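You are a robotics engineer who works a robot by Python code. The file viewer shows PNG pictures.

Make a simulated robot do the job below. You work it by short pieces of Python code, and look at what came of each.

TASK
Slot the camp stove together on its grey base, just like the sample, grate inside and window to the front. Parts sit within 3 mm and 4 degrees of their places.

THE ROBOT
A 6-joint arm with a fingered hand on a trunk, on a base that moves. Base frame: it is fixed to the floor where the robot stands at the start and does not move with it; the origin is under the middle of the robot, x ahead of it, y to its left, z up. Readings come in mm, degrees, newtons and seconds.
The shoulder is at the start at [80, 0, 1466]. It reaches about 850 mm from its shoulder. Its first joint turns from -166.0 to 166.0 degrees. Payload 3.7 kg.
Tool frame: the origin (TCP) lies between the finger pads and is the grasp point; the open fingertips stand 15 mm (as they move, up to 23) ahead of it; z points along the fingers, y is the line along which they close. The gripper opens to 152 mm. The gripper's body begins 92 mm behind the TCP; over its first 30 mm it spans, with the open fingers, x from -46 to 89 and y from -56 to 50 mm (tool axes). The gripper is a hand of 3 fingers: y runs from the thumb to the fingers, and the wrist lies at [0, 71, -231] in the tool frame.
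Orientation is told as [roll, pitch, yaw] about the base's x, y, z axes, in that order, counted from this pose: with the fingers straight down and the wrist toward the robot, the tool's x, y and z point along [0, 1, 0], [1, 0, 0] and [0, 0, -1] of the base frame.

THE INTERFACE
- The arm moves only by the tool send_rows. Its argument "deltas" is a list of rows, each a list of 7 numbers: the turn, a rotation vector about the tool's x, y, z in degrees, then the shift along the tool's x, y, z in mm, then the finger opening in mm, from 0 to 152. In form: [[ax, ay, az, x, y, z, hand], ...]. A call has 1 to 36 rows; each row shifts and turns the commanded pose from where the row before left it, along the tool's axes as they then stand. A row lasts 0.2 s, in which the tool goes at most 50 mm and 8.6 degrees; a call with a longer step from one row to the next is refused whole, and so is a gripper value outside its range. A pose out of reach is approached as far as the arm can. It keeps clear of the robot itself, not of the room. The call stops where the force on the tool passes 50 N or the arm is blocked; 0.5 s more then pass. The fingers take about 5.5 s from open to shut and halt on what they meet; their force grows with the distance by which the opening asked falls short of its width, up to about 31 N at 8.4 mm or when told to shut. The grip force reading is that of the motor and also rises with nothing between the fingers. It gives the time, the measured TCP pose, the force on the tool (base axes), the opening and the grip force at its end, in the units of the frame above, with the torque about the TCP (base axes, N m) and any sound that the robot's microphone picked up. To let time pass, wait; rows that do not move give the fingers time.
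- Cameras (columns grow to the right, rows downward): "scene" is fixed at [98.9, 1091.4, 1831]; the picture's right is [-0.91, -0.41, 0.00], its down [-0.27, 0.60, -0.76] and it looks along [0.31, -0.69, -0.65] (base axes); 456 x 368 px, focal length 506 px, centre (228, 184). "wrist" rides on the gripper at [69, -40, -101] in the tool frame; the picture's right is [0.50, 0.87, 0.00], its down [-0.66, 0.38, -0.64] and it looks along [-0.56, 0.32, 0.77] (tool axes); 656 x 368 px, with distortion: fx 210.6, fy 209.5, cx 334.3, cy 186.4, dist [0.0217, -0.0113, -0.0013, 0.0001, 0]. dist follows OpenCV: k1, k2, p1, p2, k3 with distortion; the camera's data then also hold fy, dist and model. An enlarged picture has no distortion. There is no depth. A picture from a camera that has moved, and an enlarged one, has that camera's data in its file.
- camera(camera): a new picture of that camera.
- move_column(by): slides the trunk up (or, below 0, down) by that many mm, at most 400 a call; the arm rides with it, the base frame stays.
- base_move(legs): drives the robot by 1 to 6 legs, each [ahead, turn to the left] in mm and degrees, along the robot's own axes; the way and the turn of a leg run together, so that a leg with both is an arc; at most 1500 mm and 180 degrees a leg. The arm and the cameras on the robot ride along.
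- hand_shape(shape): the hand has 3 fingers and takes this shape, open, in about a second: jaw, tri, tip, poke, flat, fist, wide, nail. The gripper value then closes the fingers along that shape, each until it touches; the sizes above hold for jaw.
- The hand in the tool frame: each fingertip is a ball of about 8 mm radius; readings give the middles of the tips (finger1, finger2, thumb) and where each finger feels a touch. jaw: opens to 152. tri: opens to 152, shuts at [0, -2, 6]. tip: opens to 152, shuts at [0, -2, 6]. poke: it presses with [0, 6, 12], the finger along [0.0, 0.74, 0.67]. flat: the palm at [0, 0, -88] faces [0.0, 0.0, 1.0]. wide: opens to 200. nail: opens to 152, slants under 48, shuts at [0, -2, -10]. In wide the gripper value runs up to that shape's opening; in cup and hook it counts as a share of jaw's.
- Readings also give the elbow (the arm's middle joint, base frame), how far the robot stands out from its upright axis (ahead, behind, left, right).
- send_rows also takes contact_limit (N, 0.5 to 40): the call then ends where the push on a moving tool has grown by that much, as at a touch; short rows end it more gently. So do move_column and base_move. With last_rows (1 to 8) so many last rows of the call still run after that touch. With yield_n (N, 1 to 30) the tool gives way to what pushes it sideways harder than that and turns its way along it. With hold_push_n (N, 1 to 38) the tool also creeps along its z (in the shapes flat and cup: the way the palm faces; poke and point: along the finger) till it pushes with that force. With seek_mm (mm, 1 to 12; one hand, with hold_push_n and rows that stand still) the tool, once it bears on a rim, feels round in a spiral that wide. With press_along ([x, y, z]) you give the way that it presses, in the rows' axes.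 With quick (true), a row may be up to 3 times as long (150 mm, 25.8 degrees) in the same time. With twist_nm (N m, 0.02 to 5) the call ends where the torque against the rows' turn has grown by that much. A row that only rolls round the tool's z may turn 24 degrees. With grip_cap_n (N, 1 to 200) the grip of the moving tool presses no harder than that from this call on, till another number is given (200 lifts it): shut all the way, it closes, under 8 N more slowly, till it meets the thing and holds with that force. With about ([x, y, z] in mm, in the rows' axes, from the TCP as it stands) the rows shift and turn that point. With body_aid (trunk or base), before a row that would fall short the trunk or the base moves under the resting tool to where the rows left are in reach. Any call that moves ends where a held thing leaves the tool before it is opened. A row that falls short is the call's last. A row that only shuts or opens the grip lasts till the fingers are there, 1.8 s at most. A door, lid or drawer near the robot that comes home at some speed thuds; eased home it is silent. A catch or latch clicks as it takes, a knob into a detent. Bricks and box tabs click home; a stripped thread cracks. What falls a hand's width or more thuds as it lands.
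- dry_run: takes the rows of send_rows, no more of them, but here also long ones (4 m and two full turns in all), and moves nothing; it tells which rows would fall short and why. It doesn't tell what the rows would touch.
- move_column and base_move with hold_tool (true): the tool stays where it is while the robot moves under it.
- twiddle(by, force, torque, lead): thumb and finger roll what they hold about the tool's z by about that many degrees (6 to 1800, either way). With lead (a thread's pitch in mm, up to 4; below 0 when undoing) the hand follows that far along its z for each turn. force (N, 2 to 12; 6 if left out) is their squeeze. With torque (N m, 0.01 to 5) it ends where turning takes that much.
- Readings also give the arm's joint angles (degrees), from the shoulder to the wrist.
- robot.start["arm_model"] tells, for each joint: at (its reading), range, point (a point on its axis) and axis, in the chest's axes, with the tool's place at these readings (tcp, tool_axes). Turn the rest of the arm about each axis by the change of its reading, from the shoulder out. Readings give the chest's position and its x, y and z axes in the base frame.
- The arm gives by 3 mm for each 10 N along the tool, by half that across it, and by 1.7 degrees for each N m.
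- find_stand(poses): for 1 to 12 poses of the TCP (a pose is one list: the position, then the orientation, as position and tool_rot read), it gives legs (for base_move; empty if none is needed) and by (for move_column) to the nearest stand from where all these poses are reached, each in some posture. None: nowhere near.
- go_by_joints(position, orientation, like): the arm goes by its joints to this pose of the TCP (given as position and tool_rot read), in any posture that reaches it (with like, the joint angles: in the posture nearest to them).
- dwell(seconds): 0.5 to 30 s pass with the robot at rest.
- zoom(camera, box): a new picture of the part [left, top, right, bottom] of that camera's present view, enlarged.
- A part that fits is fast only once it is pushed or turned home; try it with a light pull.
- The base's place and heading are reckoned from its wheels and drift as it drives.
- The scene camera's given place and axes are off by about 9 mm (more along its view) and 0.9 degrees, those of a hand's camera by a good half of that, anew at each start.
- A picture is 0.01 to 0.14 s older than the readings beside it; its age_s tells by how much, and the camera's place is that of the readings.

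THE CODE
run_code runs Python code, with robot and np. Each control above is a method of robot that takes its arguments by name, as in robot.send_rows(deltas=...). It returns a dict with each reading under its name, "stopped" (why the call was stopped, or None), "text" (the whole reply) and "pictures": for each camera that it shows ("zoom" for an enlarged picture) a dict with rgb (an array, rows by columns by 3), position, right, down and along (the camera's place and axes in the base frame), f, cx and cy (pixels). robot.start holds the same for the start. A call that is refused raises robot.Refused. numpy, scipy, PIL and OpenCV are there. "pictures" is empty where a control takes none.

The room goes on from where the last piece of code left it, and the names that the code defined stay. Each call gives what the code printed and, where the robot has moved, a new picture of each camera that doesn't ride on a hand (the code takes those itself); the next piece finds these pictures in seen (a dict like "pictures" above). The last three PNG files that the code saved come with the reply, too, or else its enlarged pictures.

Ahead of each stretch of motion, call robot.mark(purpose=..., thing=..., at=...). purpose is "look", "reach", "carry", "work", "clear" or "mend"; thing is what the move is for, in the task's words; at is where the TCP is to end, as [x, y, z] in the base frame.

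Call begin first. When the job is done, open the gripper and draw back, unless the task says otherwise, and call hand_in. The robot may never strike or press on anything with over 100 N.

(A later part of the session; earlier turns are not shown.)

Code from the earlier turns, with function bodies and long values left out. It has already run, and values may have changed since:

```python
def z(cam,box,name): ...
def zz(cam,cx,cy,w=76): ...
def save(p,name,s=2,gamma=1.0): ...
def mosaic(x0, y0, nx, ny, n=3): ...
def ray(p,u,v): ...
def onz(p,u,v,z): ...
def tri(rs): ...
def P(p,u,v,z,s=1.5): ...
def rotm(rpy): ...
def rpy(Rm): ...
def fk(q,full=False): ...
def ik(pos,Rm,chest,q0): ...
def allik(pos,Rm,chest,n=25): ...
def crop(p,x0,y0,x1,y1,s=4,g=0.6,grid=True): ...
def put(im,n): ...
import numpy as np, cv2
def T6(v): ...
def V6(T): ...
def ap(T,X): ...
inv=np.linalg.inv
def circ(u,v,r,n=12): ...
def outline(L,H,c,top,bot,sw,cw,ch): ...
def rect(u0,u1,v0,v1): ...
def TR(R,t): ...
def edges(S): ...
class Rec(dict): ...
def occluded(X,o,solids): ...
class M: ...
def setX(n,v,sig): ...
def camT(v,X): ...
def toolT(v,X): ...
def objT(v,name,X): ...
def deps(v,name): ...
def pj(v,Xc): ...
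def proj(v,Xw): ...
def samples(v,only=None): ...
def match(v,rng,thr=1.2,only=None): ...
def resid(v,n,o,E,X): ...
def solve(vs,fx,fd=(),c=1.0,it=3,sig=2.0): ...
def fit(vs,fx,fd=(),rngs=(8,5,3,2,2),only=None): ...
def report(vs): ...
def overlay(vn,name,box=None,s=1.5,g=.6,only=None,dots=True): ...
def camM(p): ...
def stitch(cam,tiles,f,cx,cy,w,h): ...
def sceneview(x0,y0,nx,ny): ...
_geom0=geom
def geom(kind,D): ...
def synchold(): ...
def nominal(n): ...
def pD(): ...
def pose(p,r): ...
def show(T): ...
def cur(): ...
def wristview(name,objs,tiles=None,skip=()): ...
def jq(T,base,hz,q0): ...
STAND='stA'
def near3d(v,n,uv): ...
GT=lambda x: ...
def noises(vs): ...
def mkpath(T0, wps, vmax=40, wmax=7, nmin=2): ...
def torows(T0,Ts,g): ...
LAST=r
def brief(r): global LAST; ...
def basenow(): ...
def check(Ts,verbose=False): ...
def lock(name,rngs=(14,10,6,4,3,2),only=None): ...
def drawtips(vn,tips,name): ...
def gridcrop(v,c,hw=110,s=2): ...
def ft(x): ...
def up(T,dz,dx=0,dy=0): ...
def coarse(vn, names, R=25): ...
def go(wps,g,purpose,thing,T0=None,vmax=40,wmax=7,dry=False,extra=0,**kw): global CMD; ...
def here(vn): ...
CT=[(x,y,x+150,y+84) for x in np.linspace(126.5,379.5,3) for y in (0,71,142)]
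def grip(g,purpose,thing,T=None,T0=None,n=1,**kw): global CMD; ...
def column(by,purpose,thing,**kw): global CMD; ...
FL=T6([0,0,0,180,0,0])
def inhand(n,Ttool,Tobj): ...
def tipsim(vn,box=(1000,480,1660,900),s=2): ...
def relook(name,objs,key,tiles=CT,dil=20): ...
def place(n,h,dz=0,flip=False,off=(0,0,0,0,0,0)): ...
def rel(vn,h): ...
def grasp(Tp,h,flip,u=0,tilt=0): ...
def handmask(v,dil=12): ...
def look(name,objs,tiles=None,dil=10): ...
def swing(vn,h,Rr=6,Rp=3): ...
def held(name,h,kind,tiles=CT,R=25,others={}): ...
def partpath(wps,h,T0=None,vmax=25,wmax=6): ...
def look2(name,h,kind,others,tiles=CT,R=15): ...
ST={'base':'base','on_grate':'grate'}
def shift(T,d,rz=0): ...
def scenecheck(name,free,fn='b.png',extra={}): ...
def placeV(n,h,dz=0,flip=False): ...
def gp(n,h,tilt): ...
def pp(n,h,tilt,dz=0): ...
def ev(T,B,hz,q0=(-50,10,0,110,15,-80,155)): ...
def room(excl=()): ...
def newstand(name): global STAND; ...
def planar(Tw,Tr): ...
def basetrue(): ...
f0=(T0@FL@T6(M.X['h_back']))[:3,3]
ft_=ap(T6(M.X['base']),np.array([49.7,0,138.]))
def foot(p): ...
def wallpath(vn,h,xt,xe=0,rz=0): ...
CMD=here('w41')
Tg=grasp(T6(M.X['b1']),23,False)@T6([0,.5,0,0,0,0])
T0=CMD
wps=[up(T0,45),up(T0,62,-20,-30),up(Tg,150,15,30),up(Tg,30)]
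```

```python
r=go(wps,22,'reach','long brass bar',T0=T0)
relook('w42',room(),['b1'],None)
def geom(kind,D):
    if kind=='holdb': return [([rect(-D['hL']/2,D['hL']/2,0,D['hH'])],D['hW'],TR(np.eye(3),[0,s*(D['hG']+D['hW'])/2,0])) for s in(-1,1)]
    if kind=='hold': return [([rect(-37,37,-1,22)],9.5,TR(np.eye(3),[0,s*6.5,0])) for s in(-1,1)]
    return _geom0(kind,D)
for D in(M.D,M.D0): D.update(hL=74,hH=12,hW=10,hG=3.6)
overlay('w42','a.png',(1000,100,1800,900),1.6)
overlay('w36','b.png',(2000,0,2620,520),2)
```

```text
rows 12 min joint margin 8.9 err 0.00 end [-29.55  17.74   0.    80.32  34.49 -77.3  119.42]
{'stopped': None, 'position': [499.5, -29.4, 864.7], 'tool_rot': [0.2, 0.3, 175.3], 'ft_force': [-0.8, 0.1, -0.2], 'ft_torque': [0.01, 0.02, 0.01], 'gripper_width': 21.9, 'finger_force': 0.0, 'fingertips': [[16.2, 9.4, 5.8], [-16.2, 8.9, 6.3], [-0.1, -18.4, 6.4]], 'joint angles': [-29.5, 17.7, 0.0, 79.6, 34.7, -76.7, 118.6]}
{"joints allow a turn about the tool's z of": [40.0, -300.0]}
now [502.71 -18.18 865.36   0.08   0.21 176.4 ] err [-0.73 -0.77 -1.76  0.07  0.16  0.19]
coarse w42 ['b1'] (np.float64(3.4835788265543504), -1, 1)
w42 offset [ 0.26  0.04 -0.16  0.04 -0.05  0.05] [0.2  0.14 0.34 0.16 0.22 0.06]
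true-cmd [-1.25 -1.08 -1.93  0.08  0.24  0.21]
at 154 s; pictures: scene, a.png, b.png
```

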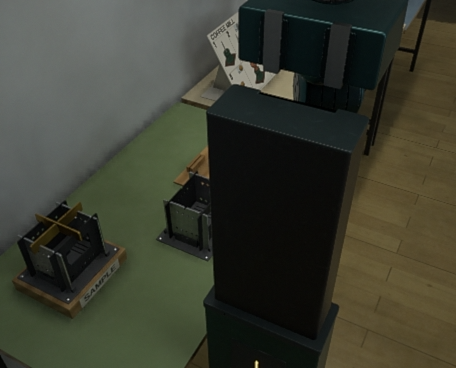

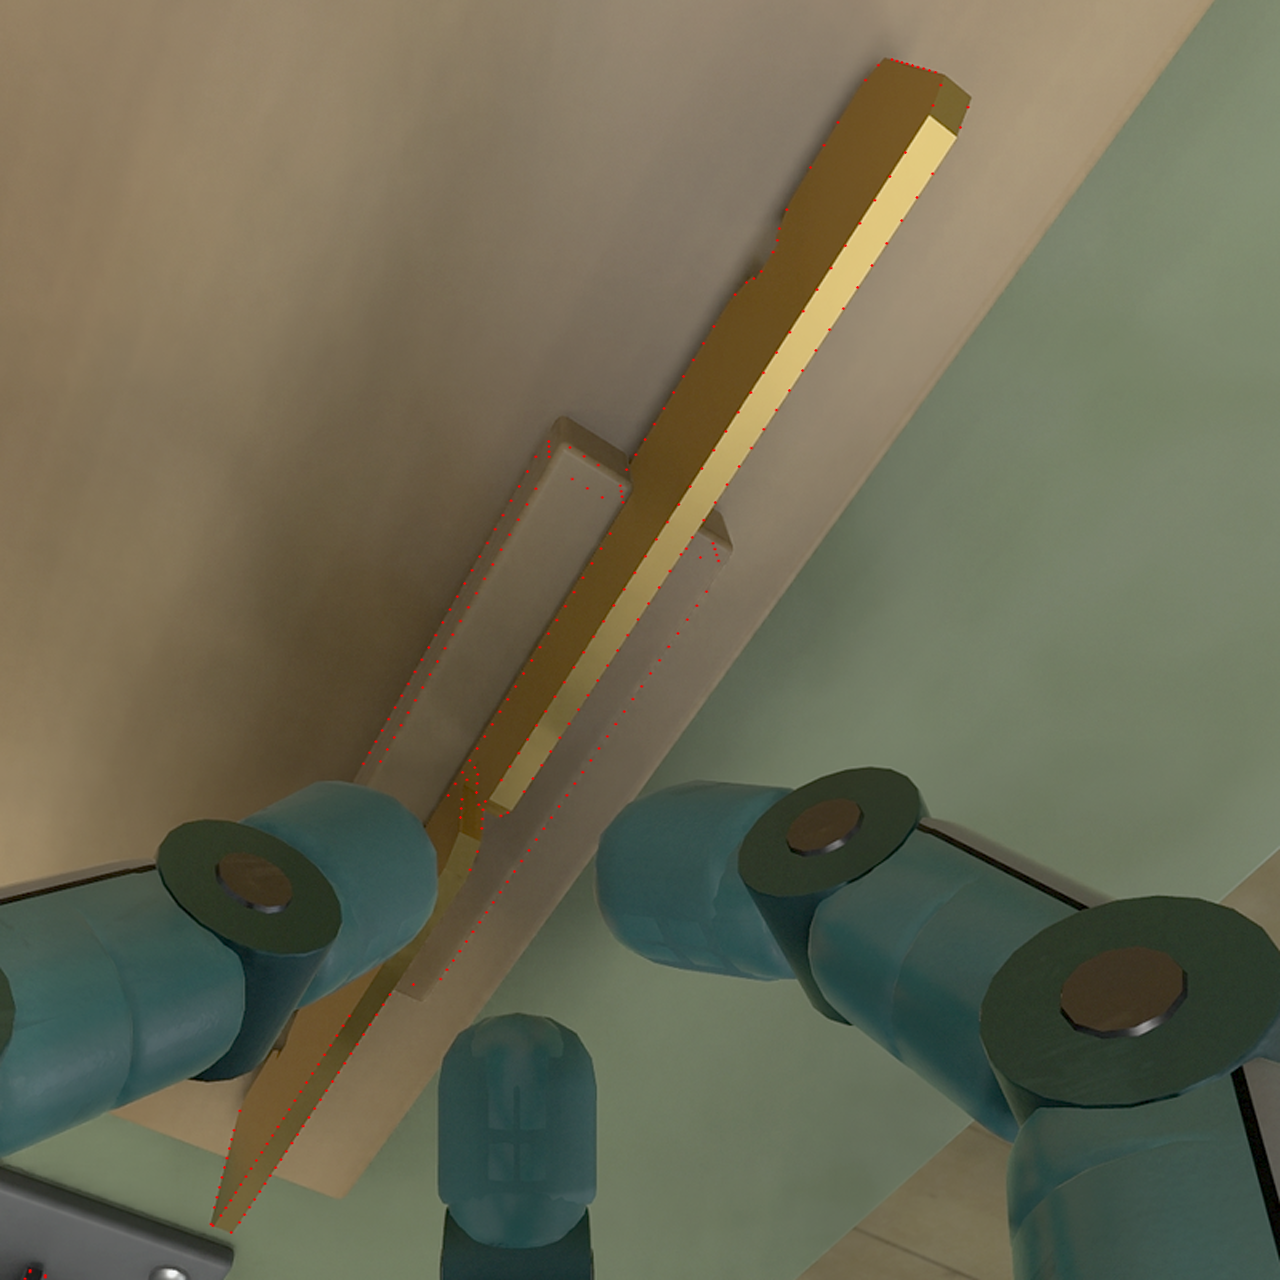

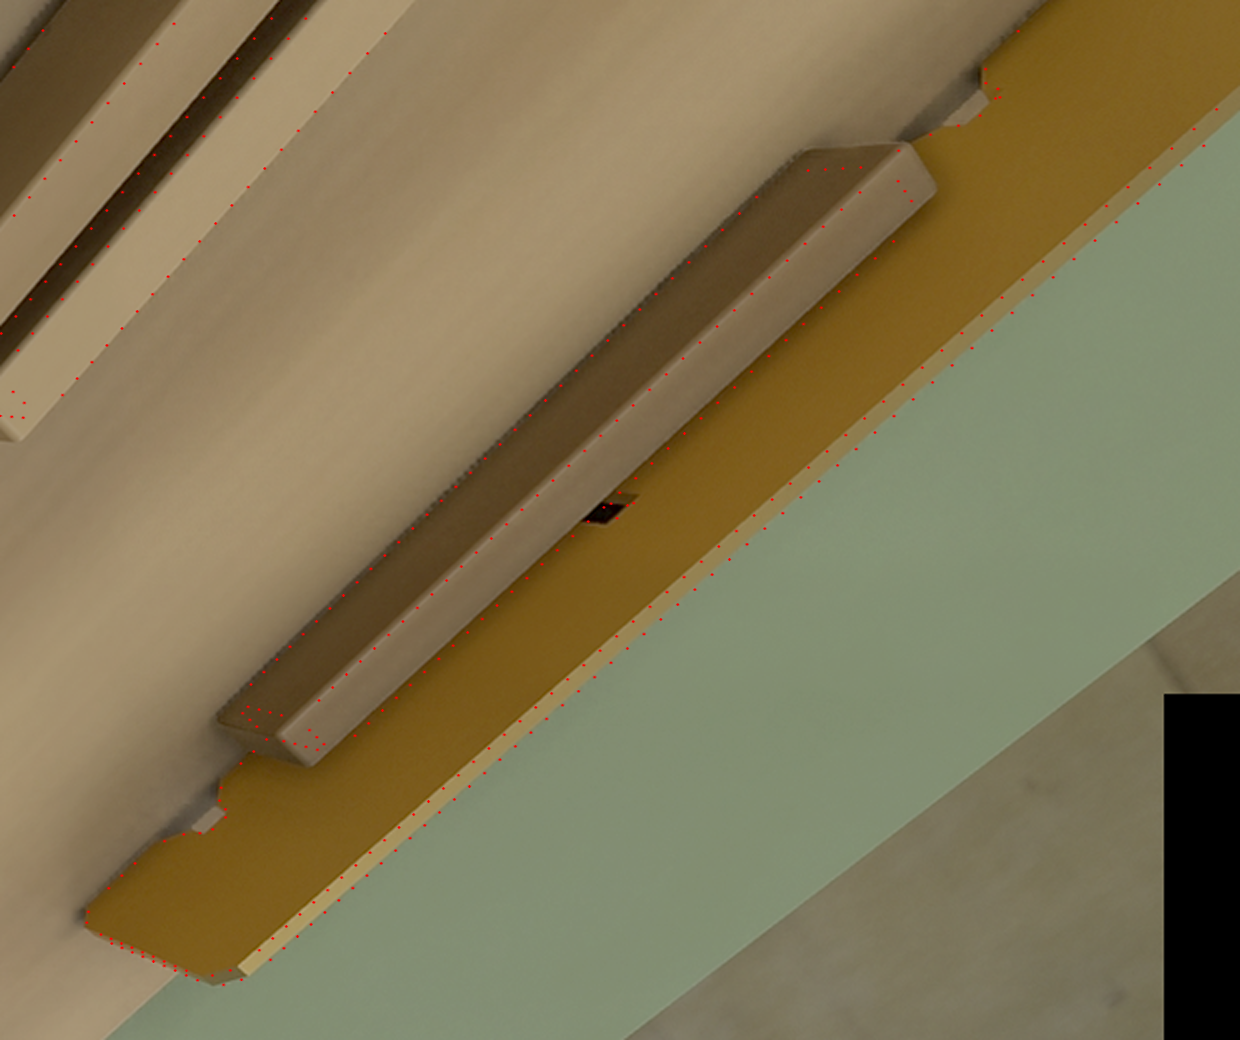

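```python
for D in(M.D,M.D0): D.update(hL=80)
Tg=grasp(T6(M.X['b1']),22.7,False)@T6([0,.5,0,0,0,0])
T0=here('w42');T0[:2,3]+=.3*(CMD[:2,3]-T0[:2,3])
r=go([Tg],22,'reach','long brass bar',T0=T0,vmax=12)
relook('w43',{'b1':'b1','Hb1':'holdb'},['b1'])
d=here('w43')[:3,3]-Tg[:3,3];assert np.abs(d).max()<.9
r=grip(0,'reach','long brass bar',n=3,grip_cap_n=10)
inhand('h_b1',here('w43'),T6(M.X['b1']));print(M.X['h_b1'])
held('w44','h_b1','b1',others={'Hb1':'holdb'});overlay('w44','a.png','auto')
assert abs(M.X['h_b1'][2]+28.7)<1.5 and LAST['finger_force']>8
r=go([up(CMD,8)],0,'carry','long brass bar',vmax=5,extra=3)
held('w45','h_b1','b1',others={'Hb1':'holdb'});overlay('w45','b.png','auto')
```

```text
rows 5 min joint margin 38.6 err 0.00 end [-29.58  18.03   0.    73.29  35.55 -71.76 115.44]
{'stopped': None, 'position': [502.3, -29.5, 836.8], 'tool_rot': [0.2, 0.1, 174.6], 'ft_force': [-0.8, 0.3, 0.9], 'ft_torque': [0.02, 0.01, -0.03], 'gripper_width': 21.9, 'finger_force': 0.0, 'fingertips': [[16.2, 9.4, 5.8], [-16.2, 8.9, 6.3], [-0.1, -18.4, 6.4]], 'joint angles': [-29.7, 18.0, 0.0, 73.2, 35.5, -71.3, 115.7]}
{"joints allow a turn about the tool's z of": [40.0, -90.0]}
now [505.59 -17.42 838.18   0.13   0.09 175.76] err [ 2.15 -0.    1.36  0.13  0.04 -0.45]
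coarse w43 ['b1'] (np.float64(3.369628336637931), -9, -5)
w43 offset [ 0.13  1.53 -0.35  0.1  -0.07 -0.05] [0.09 0.09 0.27 0.14 0.2  0.07]
true-cmd [ 0.11 -0.47  1.01  0.09  0.14 -0.36]
Traceback (most recent call last):
  File "code72", line 7, in <module>
    d=here('w43')[:3,3]-Tg[:3,3];assert np.abs(d).max()<.9
                                        ^^^^^^^^^^^^^^^^^^
AssertionError
at 155 s; pictures: scene, 861_zoom.png, 862_zoom.png, 863_zoom.png
```

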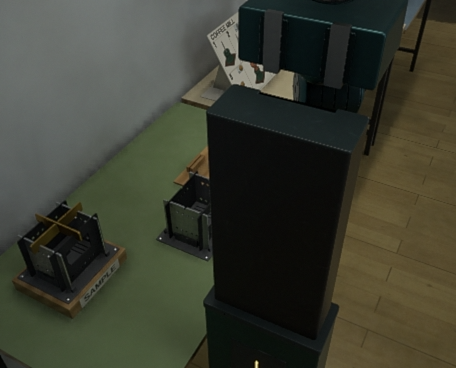

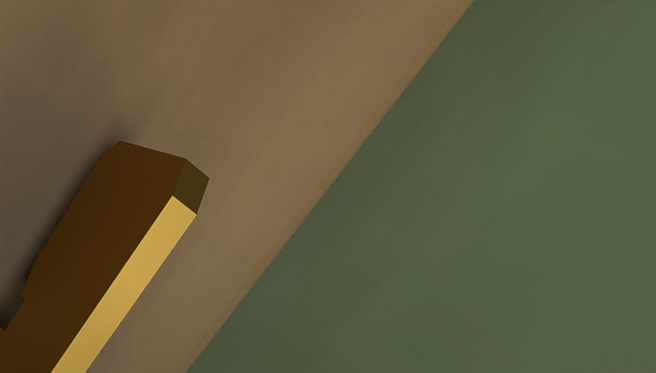

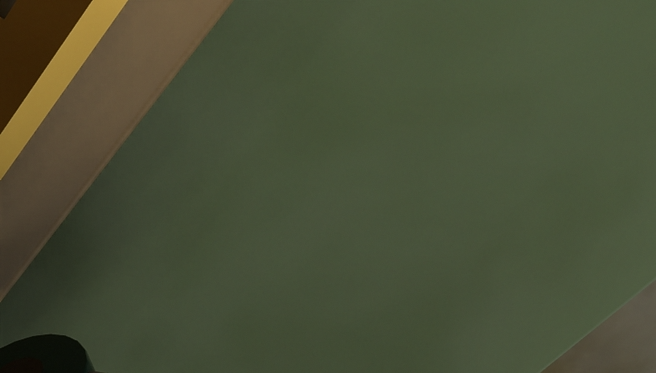

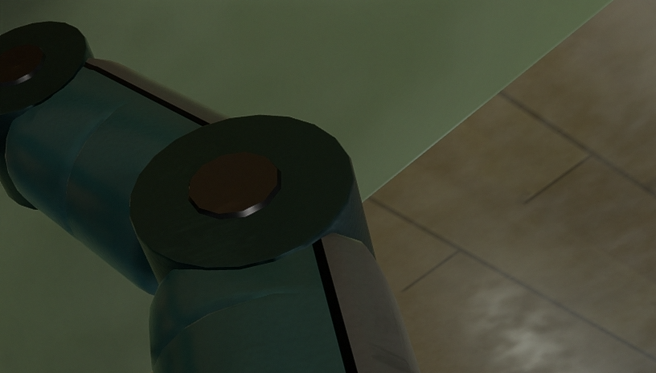

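```python
T0=here('w43');LASTG=22
r=grip(0,'reach','long brass bar',up(T0,-1.2,0,.2),T0,n=3,grip_cap_n=10)
inhand('h_b1',CMD,T6(M.X['b1']));print(M.X['h_b1'])
held('w44','h_b1','b1',others={'Hb1':'holdb'});overlay('w44','a.png','auto')
assert abs(M.X['h_b1'][2]+28.7)<1.5 and LAST['finger_force']>8
r=go([up(CMD,8)],0,'carry','long brass bar',vmax=5,extra=3)
held('w45','h_b1','b1',others={'Hb1':'holdb'});overlay('w45','b.png','auto')
```

```text
{'stopped': None, 'position': [503.3, -28.2, 835.8], 'tool_rot': [0.3, 0.2, 174.7], 'ft_force': [-0.1, -0.4, -0.2], 'ft_torque': [0.01, -0.02, -0.01], 'gripper_width': 2.2, 'finger_force': 10.1, 'fingertips': [[6.0, 3.5, 4.9], [-5.6, 3.7, 5.9], [-0.5, -11.0, 7.2]], 'joint angles': [-29.8, 18.0, 0.0, 73.0, 35.5, -71.0, 115.6]}
{'mean force': [0.36, 0.14, 0.49], 'touch': [[2.0, -0.1, 4.8], [-5.3, 0.4, 5.9], [-0.1, -6.0, 6.9]], "joints allow a turn about the tool's z of": [40.0, -90.0]}
[ -0.34   4.3  -28.52  -0.14   0.09   0.36]
h_b1 inl 1.00 [  0.04   3.24 -28.61  -3.     0.02   0.46] [0.07 0.16 0.61 0.2  0.44 0.15] world [508.53 -17.59 807.31  -2.8   -0.2  -93.63]
w44 h_b1:145/145 0.12
rows 7 min joint margin 42.1 err 0.00 end [-29.55  17.8    0.    75.31  35.22 -72.91 116.72]
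{'stopped': None, 'position': [502.7, -28.1, 844.0], 'tool_rot': [0.2, 0.2, 174.7], 'ft_force': [1.1, -0.3, 0.2], 'ft_torque': [0.03, 0.01, 0.03], 'gripper_width': 2.5, 'finger_force': 10.0, 'fingertips': [[6.0, 3.5, 4.9], [-5.6, 3.7, 5.9], [-0.5, -11.0, 7.2]], 'joint angles': [-29.8, 17.7, 0.0, 75.0, 35.2, -72.4, 116.7]}
{'mean force': [0.5, -0.24, -0.53], 'touch': [[2.8, 0.4, 5.9], [-4.2, -0.3, 6.1], [0.9, -5.6, 5.7]], "joints allow a turn about the tool's z of": [40.0, -100.0]}
now [505.13 -15.35 843.21   0.04   0.2  175.85] err [ 1.58  2.34 -1.43 -0.05  0.01 -0.  ]
h_b1 inl 0.99 [  0.12   3.52 -28.46  -2.24  -0.08   0.36] [0.07 0.15 0.6  0.21 0.43 0.14] world [508.64 -16.57 815.16  -2.04  -0.21 -93.75]
w45 h_b1:145/145 0.12
at 159 s; pictures: scene, a.png, b.png
```

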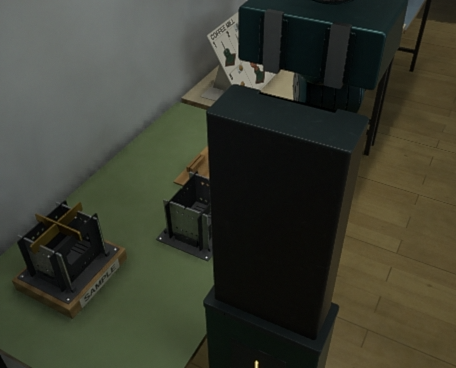

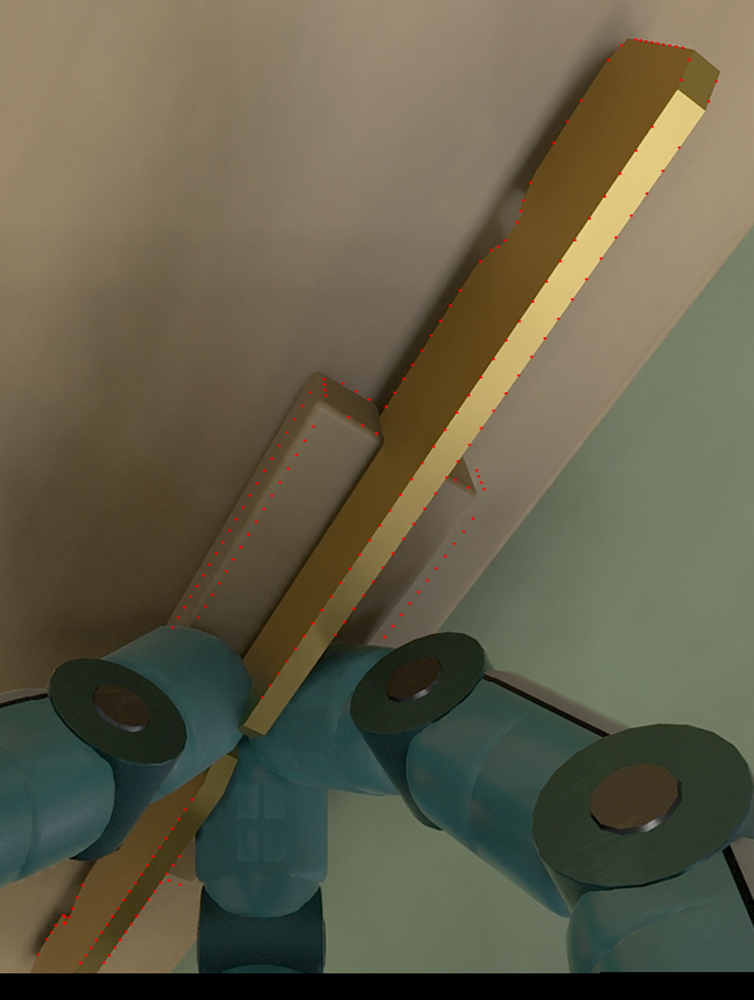

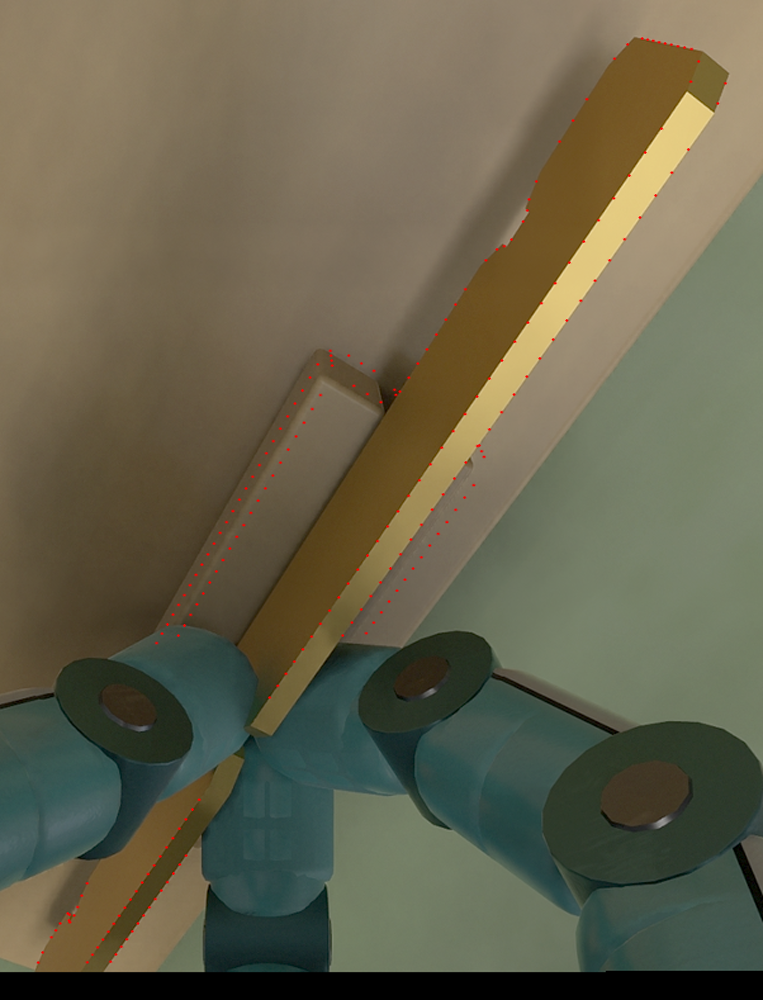

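```python
r=go([up(CMD,12)],0,'carry','long brass bar',vmax=8,extra=3)
look('w46',{'h_b1':'b1'},CT);swing('w46','h_b1',10,3);overlay('w46','a.png','auto')
```

```text
rows 7 min joint margin 39.9 err 0.00 end [-29.54  17.62   0.    78.18  34.78 -75.12 118.32]
{'stopped': None, 'position': [501.6, -28.6, 856.5], 'tool_rot': [0.2, 0.1, 174.7], 'ft_force': [-0.6, 0.3, -0.7], 'ft_torque': [0.0, 0.02, -0.02], 'gripper_width': 2.0, 'finger_force': 10.3, 'fingertips': [[6.0, 3.5, 4.9], [-5.6, 3.7, 5.9], [-0.5, -11.0, 7.2]], 'joint angles': [-29.7, 17.5, 0.0, 78.0, 34.7, -74.8, 118.3]}
{'mean force': [0.15, -0.18, -0.81], 'touch': [[3.6, -0.2, 6.4], [-4.4, 0.3, 6.4], [0.0, -5.3, 6.1]], "joints allow a turn about the tool's z of": [40.0, -300.0]}
now [502.33 -16.89 856.72   0.16   0.13 175.84] err [-1.22  0.8   0.08  0.06 -0.06 -0.01]
h_b1 inl 1.00 [ -0.28   3.19 -28.76  -2.88   0.87   0.39] [0.07 0.15 0.59 0.17 0.45 0.15] world [506.36 -17.21 827.86  -2.76   0.69 -93.72]
at 161 s; pictures: scene, a.png
```

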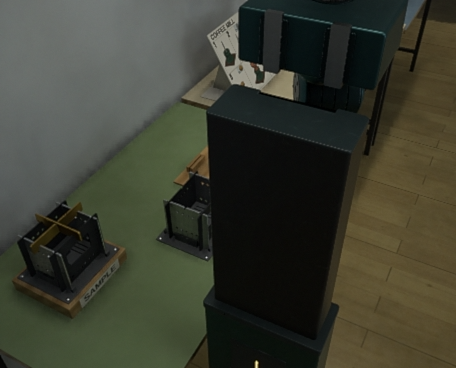

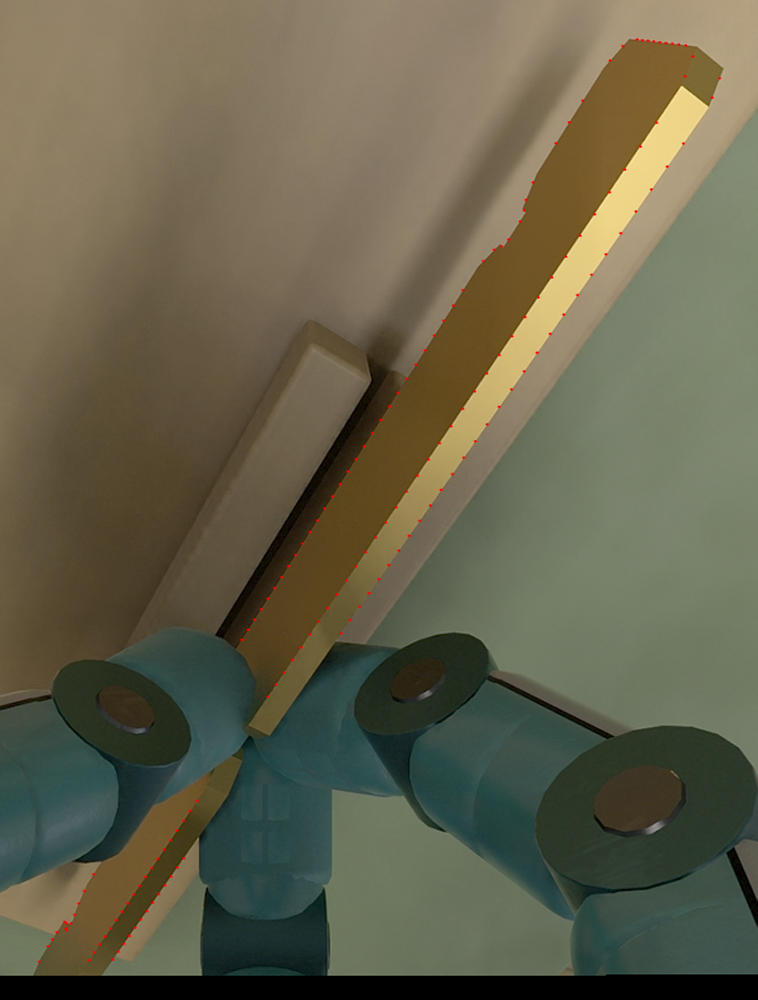

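```python
Tp=place('b1','h_b1',23,off=(-.33,-.2,0,0,0,-.3));print(show(Tp))
T0=CMD;wps=[up(T0,125,5,10),up(Tp,25,-12,-30),Tp]
partpath(wps,'h_b1',T0)
Ts=mkpath(T0,wps,25,6)
for T in Ts:
    p=ap(inv(T6(M.X['base']))@T@FL@T6(M.X['h_b1']),np.array([-85,0,0.]));assert p[1]<-95 or p[2]>136,p
r=go(wps,0,'carry','long brass bar',T0=T0,vmax=25,wmax=6,extra=2)
look2('w47','h_b1','b1',ST,None);overlay('w47','a.png',(700,0,2200,1100),.95)
```

```text
[588.03 207.42 971.98   0.86   2.88 175.51]
[507.22 -16.93 836.17  -2.68   0.78 -93.75]
[508.21 -14.72 852.64  -2.67   0.78 -93.76]
[510.44  -9.39 876.92  -2.62   0.76 -93.76]
[513.8   -1.   900.18  -2.52   0.73 -93.77]
[518.56  11.24 921.38  -2.37   0.69 -93.79]
[524.87  27.72 938.97  -2.15   0.62 -93.82]
[532.49  47.86 951.5   -1.87   0.54 -93.85]
[540.88  70.23 958.62  -1.55   0.45 -93.89]
[549.55  93.47 961.32  -1.21   0.35 -93.93]
[558.28 116.84 962.4   -0.89   0.26 -93.98]
[567.06 140.21 962.14  -0.58   0.17 -94.02]
[575.85 163.46 959.91  -0.31   0.09 -94.06]
[584.54 186.21 954.51  -0.1    0.02 -94.09]
[590.08 200.45 947.99  -0.01  -0.   -94.1 ]
[592.64 206.91 943.42  -0.    -0.   -94.1 ]
rows 17 min joint margin 10.0 err 0.00 end [-66.07   3.36   0.   123.09  14.12 -85.63 162.  ]
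{'stopped': None, 'position': [591.3, 195.2, 971.3], 'tool_rot': [0.7, 2.8, 174.6], 'ft_force': [-0.3, 0.8, -0.2], 'ft_torque': [-0.01, -0.01, -0.01], 'gripper_width': 3.1, 'finger_force': 9.9, 'fingertips': [[6.0, 3.5, 4.9], [-5.8, 4.3, 5.3], [0.4, -9.8, 6.1]], 'joint angles': [-66.1, 3.4, 0.0, 122.9, 14.3, -85.7, 161.8]}
{'mean force': [-0.02, -0.16, -0.67], 'touch': [[3.7, 0.3, 5.2], [-3.9, 0.1, 5.4], [0.4, -4.8, 6.0]], "joints allow a turn about the tool's z of": [10.0, -60.0]}
now [586.78 209.04 971.98   0.8    2.83 175.76] err [-1.25  1.62  0.   -0.06 -0.05  0.25]
h_b1 inl 1.00 [ -0.13   2.95 -28.05  -3.36   0.34   0.33] [0.07 0.14 0.56 0.17 0.43 0.14] world [592.04 208.09 943.77  -0.54  -0.43 -93.89]
w47 h_b1:208/208 0.14
coarse w47 ['base', 'on_grate'] (np.float64(3.130674027977482), -2, 2)
w47 offset [ 0.69  0.02 -0.72 -0.08  0.08  0.05] [0.04 0.05 0.07 0.03 0.02 0.02]
w47 h_b1:208/208 0.14 base:117/125 0.30 on_grate:621/682 0.27 on_s1:117/137 0.91 on_s2:239/282 0.55 on_win:307/307 0.34 on_back:288/321 0.56
rel [ -1.1    0.22 137.99  -0.62  -0.5  -90.14] true-cmd [-0.39  0.54  0.39 -0.03 -0.14  0.24]
at 165 s; pictures: scene, a.png
```

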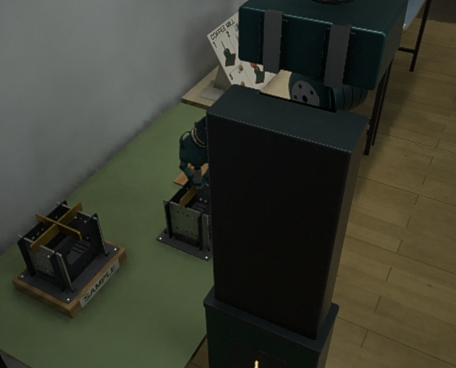

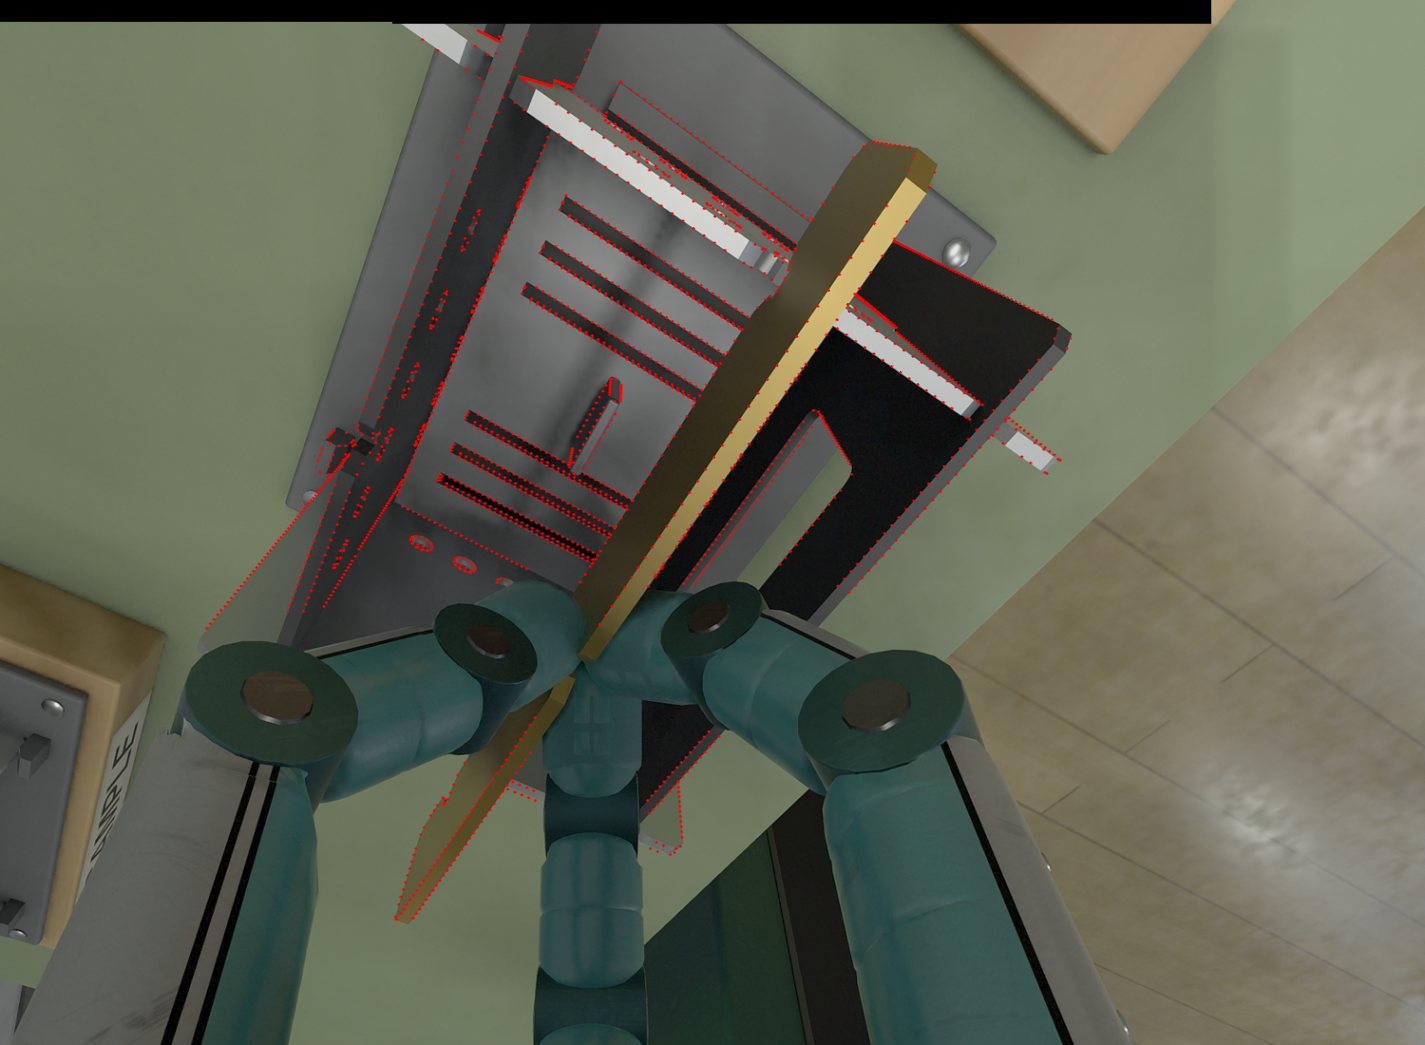

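```python
ON=[n for n in ST if n!='base']
M.Xsig['on_grate']=np.array([.3,.3,.1,.03,.03,.3]);M.X0['on_grate']=M.X['on_grate'].copy()
for n in ON[1:]: M.Xsig[n][2]=.1;M.Xsig[n][4]=.05
fit(['w47'],ON+['n_w47'],rngs=(8,6,4,2,2),only=list(ST));report(['w47'])
for n in ON: print(n,M.X[n]-nominal(n[3:]),M.sd[n])
e=rel('w47','h_b1');T0=here('w47')
n1,n2=[ap(T6(M.X[n]),np.array([0,0,122.])) for n in('on_s1','on_s2')];c=(n1+n2)/2;yaw=np.degrees(np.arctan2(n2[1]-n1[1],n2[0]-n1[0]));print(e,n1,n2,yaw)
d=(c-e[:3])*.8;rz=(yaw-e[5])*.6
r=go([shift(T0,[d[0],d[1],-5],rz),shift(T0,[d[0],d[1],-12],rz),shift(T0,[d[0],d[1],113-e[2]],rz)],0,'carry','long brass bar',T0=T0,vmax=4,extra=2,contact_limit=4)
look2('w48','h_b1','b1',ST,None);overlay('w48','a.png',(700,0,2200,1100),.95)
```

```text
w47 h_b1:208/208 0.14 base:117/122 0.23 on_grate:649/684 0.14 on_s1:130/133 0.20 on_s2:270/273 0.28 on_win:258/258 0.08 on_back:271/285 0.12
on_grate [ 0.48  0.15  0.09  0.02 -0.    0.24] [0.15 0.07 0.09 0.03 0.03 0.1 ]
on_s1 [-0.24 -0.11 -0.03  0.16 -0.01 -0.07] [0.19 0.23 0.1  0.18 0.05 0.26]
on_s2 [-0.29 -0.24 -0.   -0.03  0.   -0.05] [0.29 0.1  0.1  0.08 0.05 0.08]
on_win [-0.17 -0.23 -0.01  0.1  -0.01 -0.23] [0.2  0.11 0.1  0.1  0.05 0.1 ]
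on_back [-1.46 -0.74 -0.01 -0.48  0.01 -0.04] [0.17 0.11 0.1  0.09 0.05 0.08]
[ -1.11   0.03 138.49  -0.61  -0.43 -90.07] [ -0.26  64.54 121.97] [ -0.28 -65.16 122.  ] -90.00746418526718
rows 11 min joint margin 10.3 err 0.00 end [-65.93   1.67   0.   119.24  14.63 -80.51 160.28]
{'stopped': None, 'position': [590.8, 196.2, 947.8], 'tool_rot': [0.7, 2.8, 174.6], 'ft_force': [0.9, 0.2, 0.8], 'ft_torque': [-0.01, 0.0, -0.01], 'gripper_width': 3.9, 'finger_force': 9.7, 'fingertips': [[7.1, 3.6, 4.3], [-5.8, 4.3, 5.3], [0.4, -9.8, 6.1]], 'joint angles': [-66.1, 1.6, 0.0, 119.2, 14.5, -80.2, 160.4]}
{'mean force': [-0.26, -0.24, 1.07], 'touch': [[3.6, 0.0, 5.5], [-5.1, 0.2, 5.8], [-0.4, -5.2, 5.6]], "joints allow a turn about the tool's z of": [10.0, -70.0]}
now [587.86 207.46 947.39   0.75   2.76 175.78] err [-0.4   0.04  0.01 -0.01  0.01 -0.08]
h_b1 inl 0.99 [ -0.13   3.01 -27.77  -3.13   0.49   0.34] [0.08 0.16 0.65 0.18 0.47 0.16] world [592.35 207.81 920.    -0.35  -0.25 -93.86]
w48 h_b1:197/197 0.11
coarse w48 ['base', 'on_grate'] (np.float64(3.000854890325831), -2, 3)
w48 offset [ 0.93  0.04 -0.62  0.   -0.02 -0.02] [0.02 0.03 0.04 0.03 0.02 0.02]
w48 h_b1:197/197 0.11 base:104/107 0.21 on_grate:613/653 0.17 on_s1:112/113 0.15 on_s2:227/254 0.22 on_win:298/304 0.11 on_back:243/253 0.19
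rel [ -0.75  -0.23 114.14  -0.35  -0.24 -90.05] true-cmd [-0.37  0.01  0.85 -0.04  0.03 -0.03]
at 167 s; pictures: scene, a.png
```

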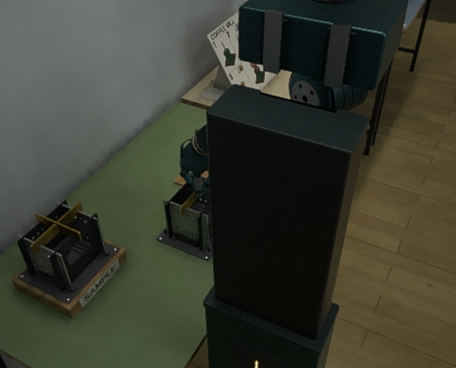

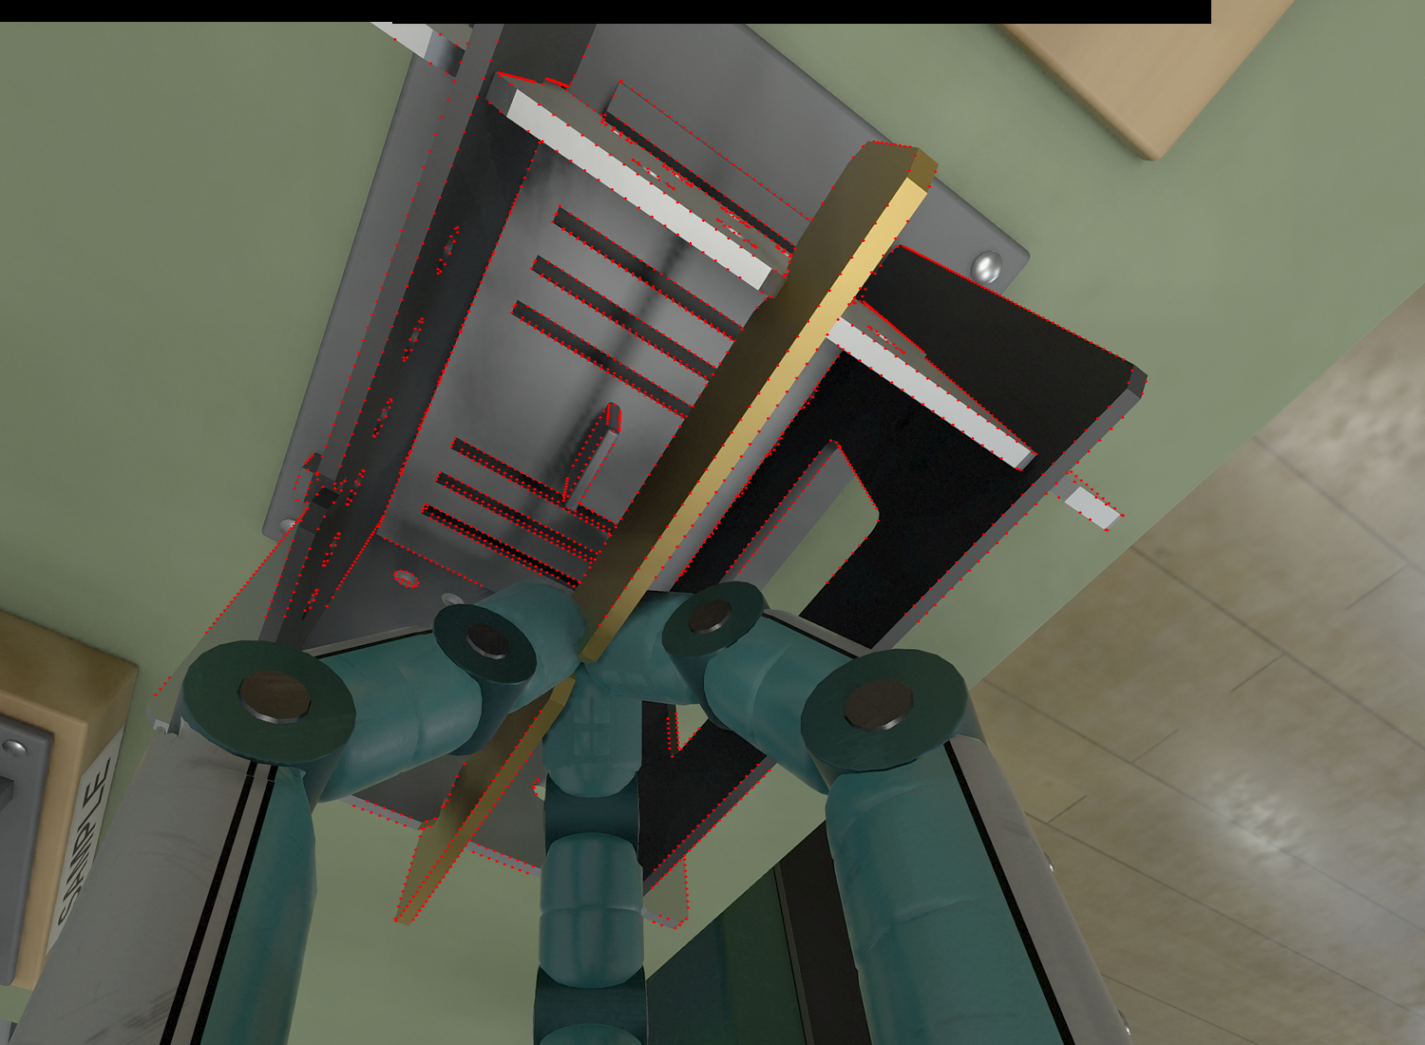

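```python
r=grip(22,'clear','long brass bar',n=2)
T0=here('w48');T1=pose(T0[:3,3]+[-12,0,55],176)
r=go([up(T0,35),T1],22,'clear','long brass bar',T0=T0,vmax=20)
setX('on_b1',nominal('b1'),[1,1,.3,3,.1,.6]);M.X['on_b1'][[0,1]]=[-.7,-.2];ST['on_b1']='b1'
relook('w49',ST,list(ST),None);ON=[n for n in ST if n!='base']
fit(['w49'],ON+['n_w49'],rngs=(8,6,4,2,2),only=list(ST));report(['w49'])
for n in ON: print(n,M.X[n]-nominal(n[3:]),M.sd[n])
overlay('w49','a.png','auto')
assert abs(M.X['on_b1'][3])<2.5
hd=np.radians(basetrue()[2]);CMD=up(here('w49'),0,340*np.cos(hd),340*np.sin(hd))
robot.mark(purpose='reach',thing='short brass bar',at=[float(x) for x in (inv(T6(M.X[STAND]))@CMD)[:3,3]])
r=robot.base_move(legs=[[340,0]]);brief(r);print(r['t'],r['robot x, y, heading'])
newstand('stD');w=look('w50',room(),None);setX('stD',planar(CMD,w['tool']),M.Xsig['stD']);overlay('w50','b.png',None,.55)
```

```text
{'stopped': None, 'position': [590.8, 196.3, 947.3], 'tool_rot': [0.7, 2.8, 174.6], 'ft_force': [-0.9, 0.9, 1.2], 'ft_torque': [-0.02, 0.0, 0.01], 'gripper_width': 21.5, 'finger_force': 0.0, 'fingertips': [[15.3, 8.9, 6.2], [-16.7, 10.3, 5.6], [0.7, -19.7, 5.3]], 'joint angles': [-66.1, 1.5, 0.0, 119.1, 14.5, -80.2, 160.4]}
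{'mean force': [-0.06, -0.21, 0.78], "joints allow a turn about the tool's z of": [10.0, -70.0]}
rows 5 min joint margin 8.6 err 0.00 end [-65.09   7.     0.   127.44  14.87 -96.6  163.45]
{'stopped': None, 'position': [579.0, 194.3, 1002.0], 'tool_rot': [0.0, 0.0, 174.6], 'ft_force': [0.4, 0.7, -0.2], 'ft_torque': [0.0, -0.01, 0.05], 'gripper_width': 21.6, 'finger_force': 0.1, 'fingertips': [[15.3, 8.9, 6.2], [-16.7, 10.3, 5.6], [0.7, -19.7, 5.3]], 'joint angles': [-65.3, 7.0, 0.0, 127.1, 14.6, -96.2, 163.6]}
{"joints allow a turn about the tool's z of": [10.0, -50.0]}
now [ 576.97  208.23 1003.12   -0.11    0.01  175.88] err [ 1.08  0.8  -0.1  -0.11  0.01 -0.12]
coarse w49 ['base', 'on_grate'] (np.float64(3.447519734816793), -1, 1)
w49 offset [ 0.51  0.   -0.77 -0.05 -0.05 -0.02] [0.04 0.04 0.07 0.02 0.02 0.02]
true-cmd [ 0.77 -0.29  0.1  -0.1  -0.04 -0.12]
w49 base:185/189 0.21 on_grate:689/737 0.19 on_s1:205/216 0.15 on_s2:239/268 0.19 on_win:372/389 0.09 on_back:287/297 0.12 on_b1:163/163 0.16
on_grate [ 0.44  0.18  0.1   0.01 -0.01  0.2 ] [0.15 0.06 0.09 0.03 0.03 0.09]
on_s1 [-0.18 -0.15 -0.02  0.09 -0.01  0.02] [0.18 0.17 0.1  0.12 0.05 0.15]
on_s2 [-0.28 -0.06  0.01  0.03 -0.   -0.09] [0.28 0.11 0.1  0.08 0.05 0.08]
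on_win [-0.18 -0.16 -0.01  0.1   0.   -0.24] [0.18 0.1  0.1  0.09 0.04 0.09]
on_back [-1.44 -0.69 -0.01 -0.48  0.01 -0.08] [0.19 0.12 0.1  0.09 0.05 0.08]
on_b1 [-0.72 -0.14  0.01 -0.1  -0.   -0.13] [0.2  0.15 0.28 0.17 0.1  0.09]
{'stopped': None, 'position': [558.9, -142.1, 1001.7], 'tool_rot': [0.0, 0.0, 174.7], 'ft_force': [-0.3, -0.5, 0.1], 'ft_torque': [0.0, 0.01, -0.02], 'gripper_width': 21.4, 'finger_force': 0.0, 'fingertips': [[15.3, 8.9, 6.2], [-16.7, 10.3, 5.6], [0.7, -19.7, 5.3]], 'joint angles': [-65.4, 6.8, 0.0, 127.1, 14.6, -96.1, 163.6]}
172.9 [242.3, 82.0, -93.6]
at 173 s; pictures: scene, a.png, b.png
```

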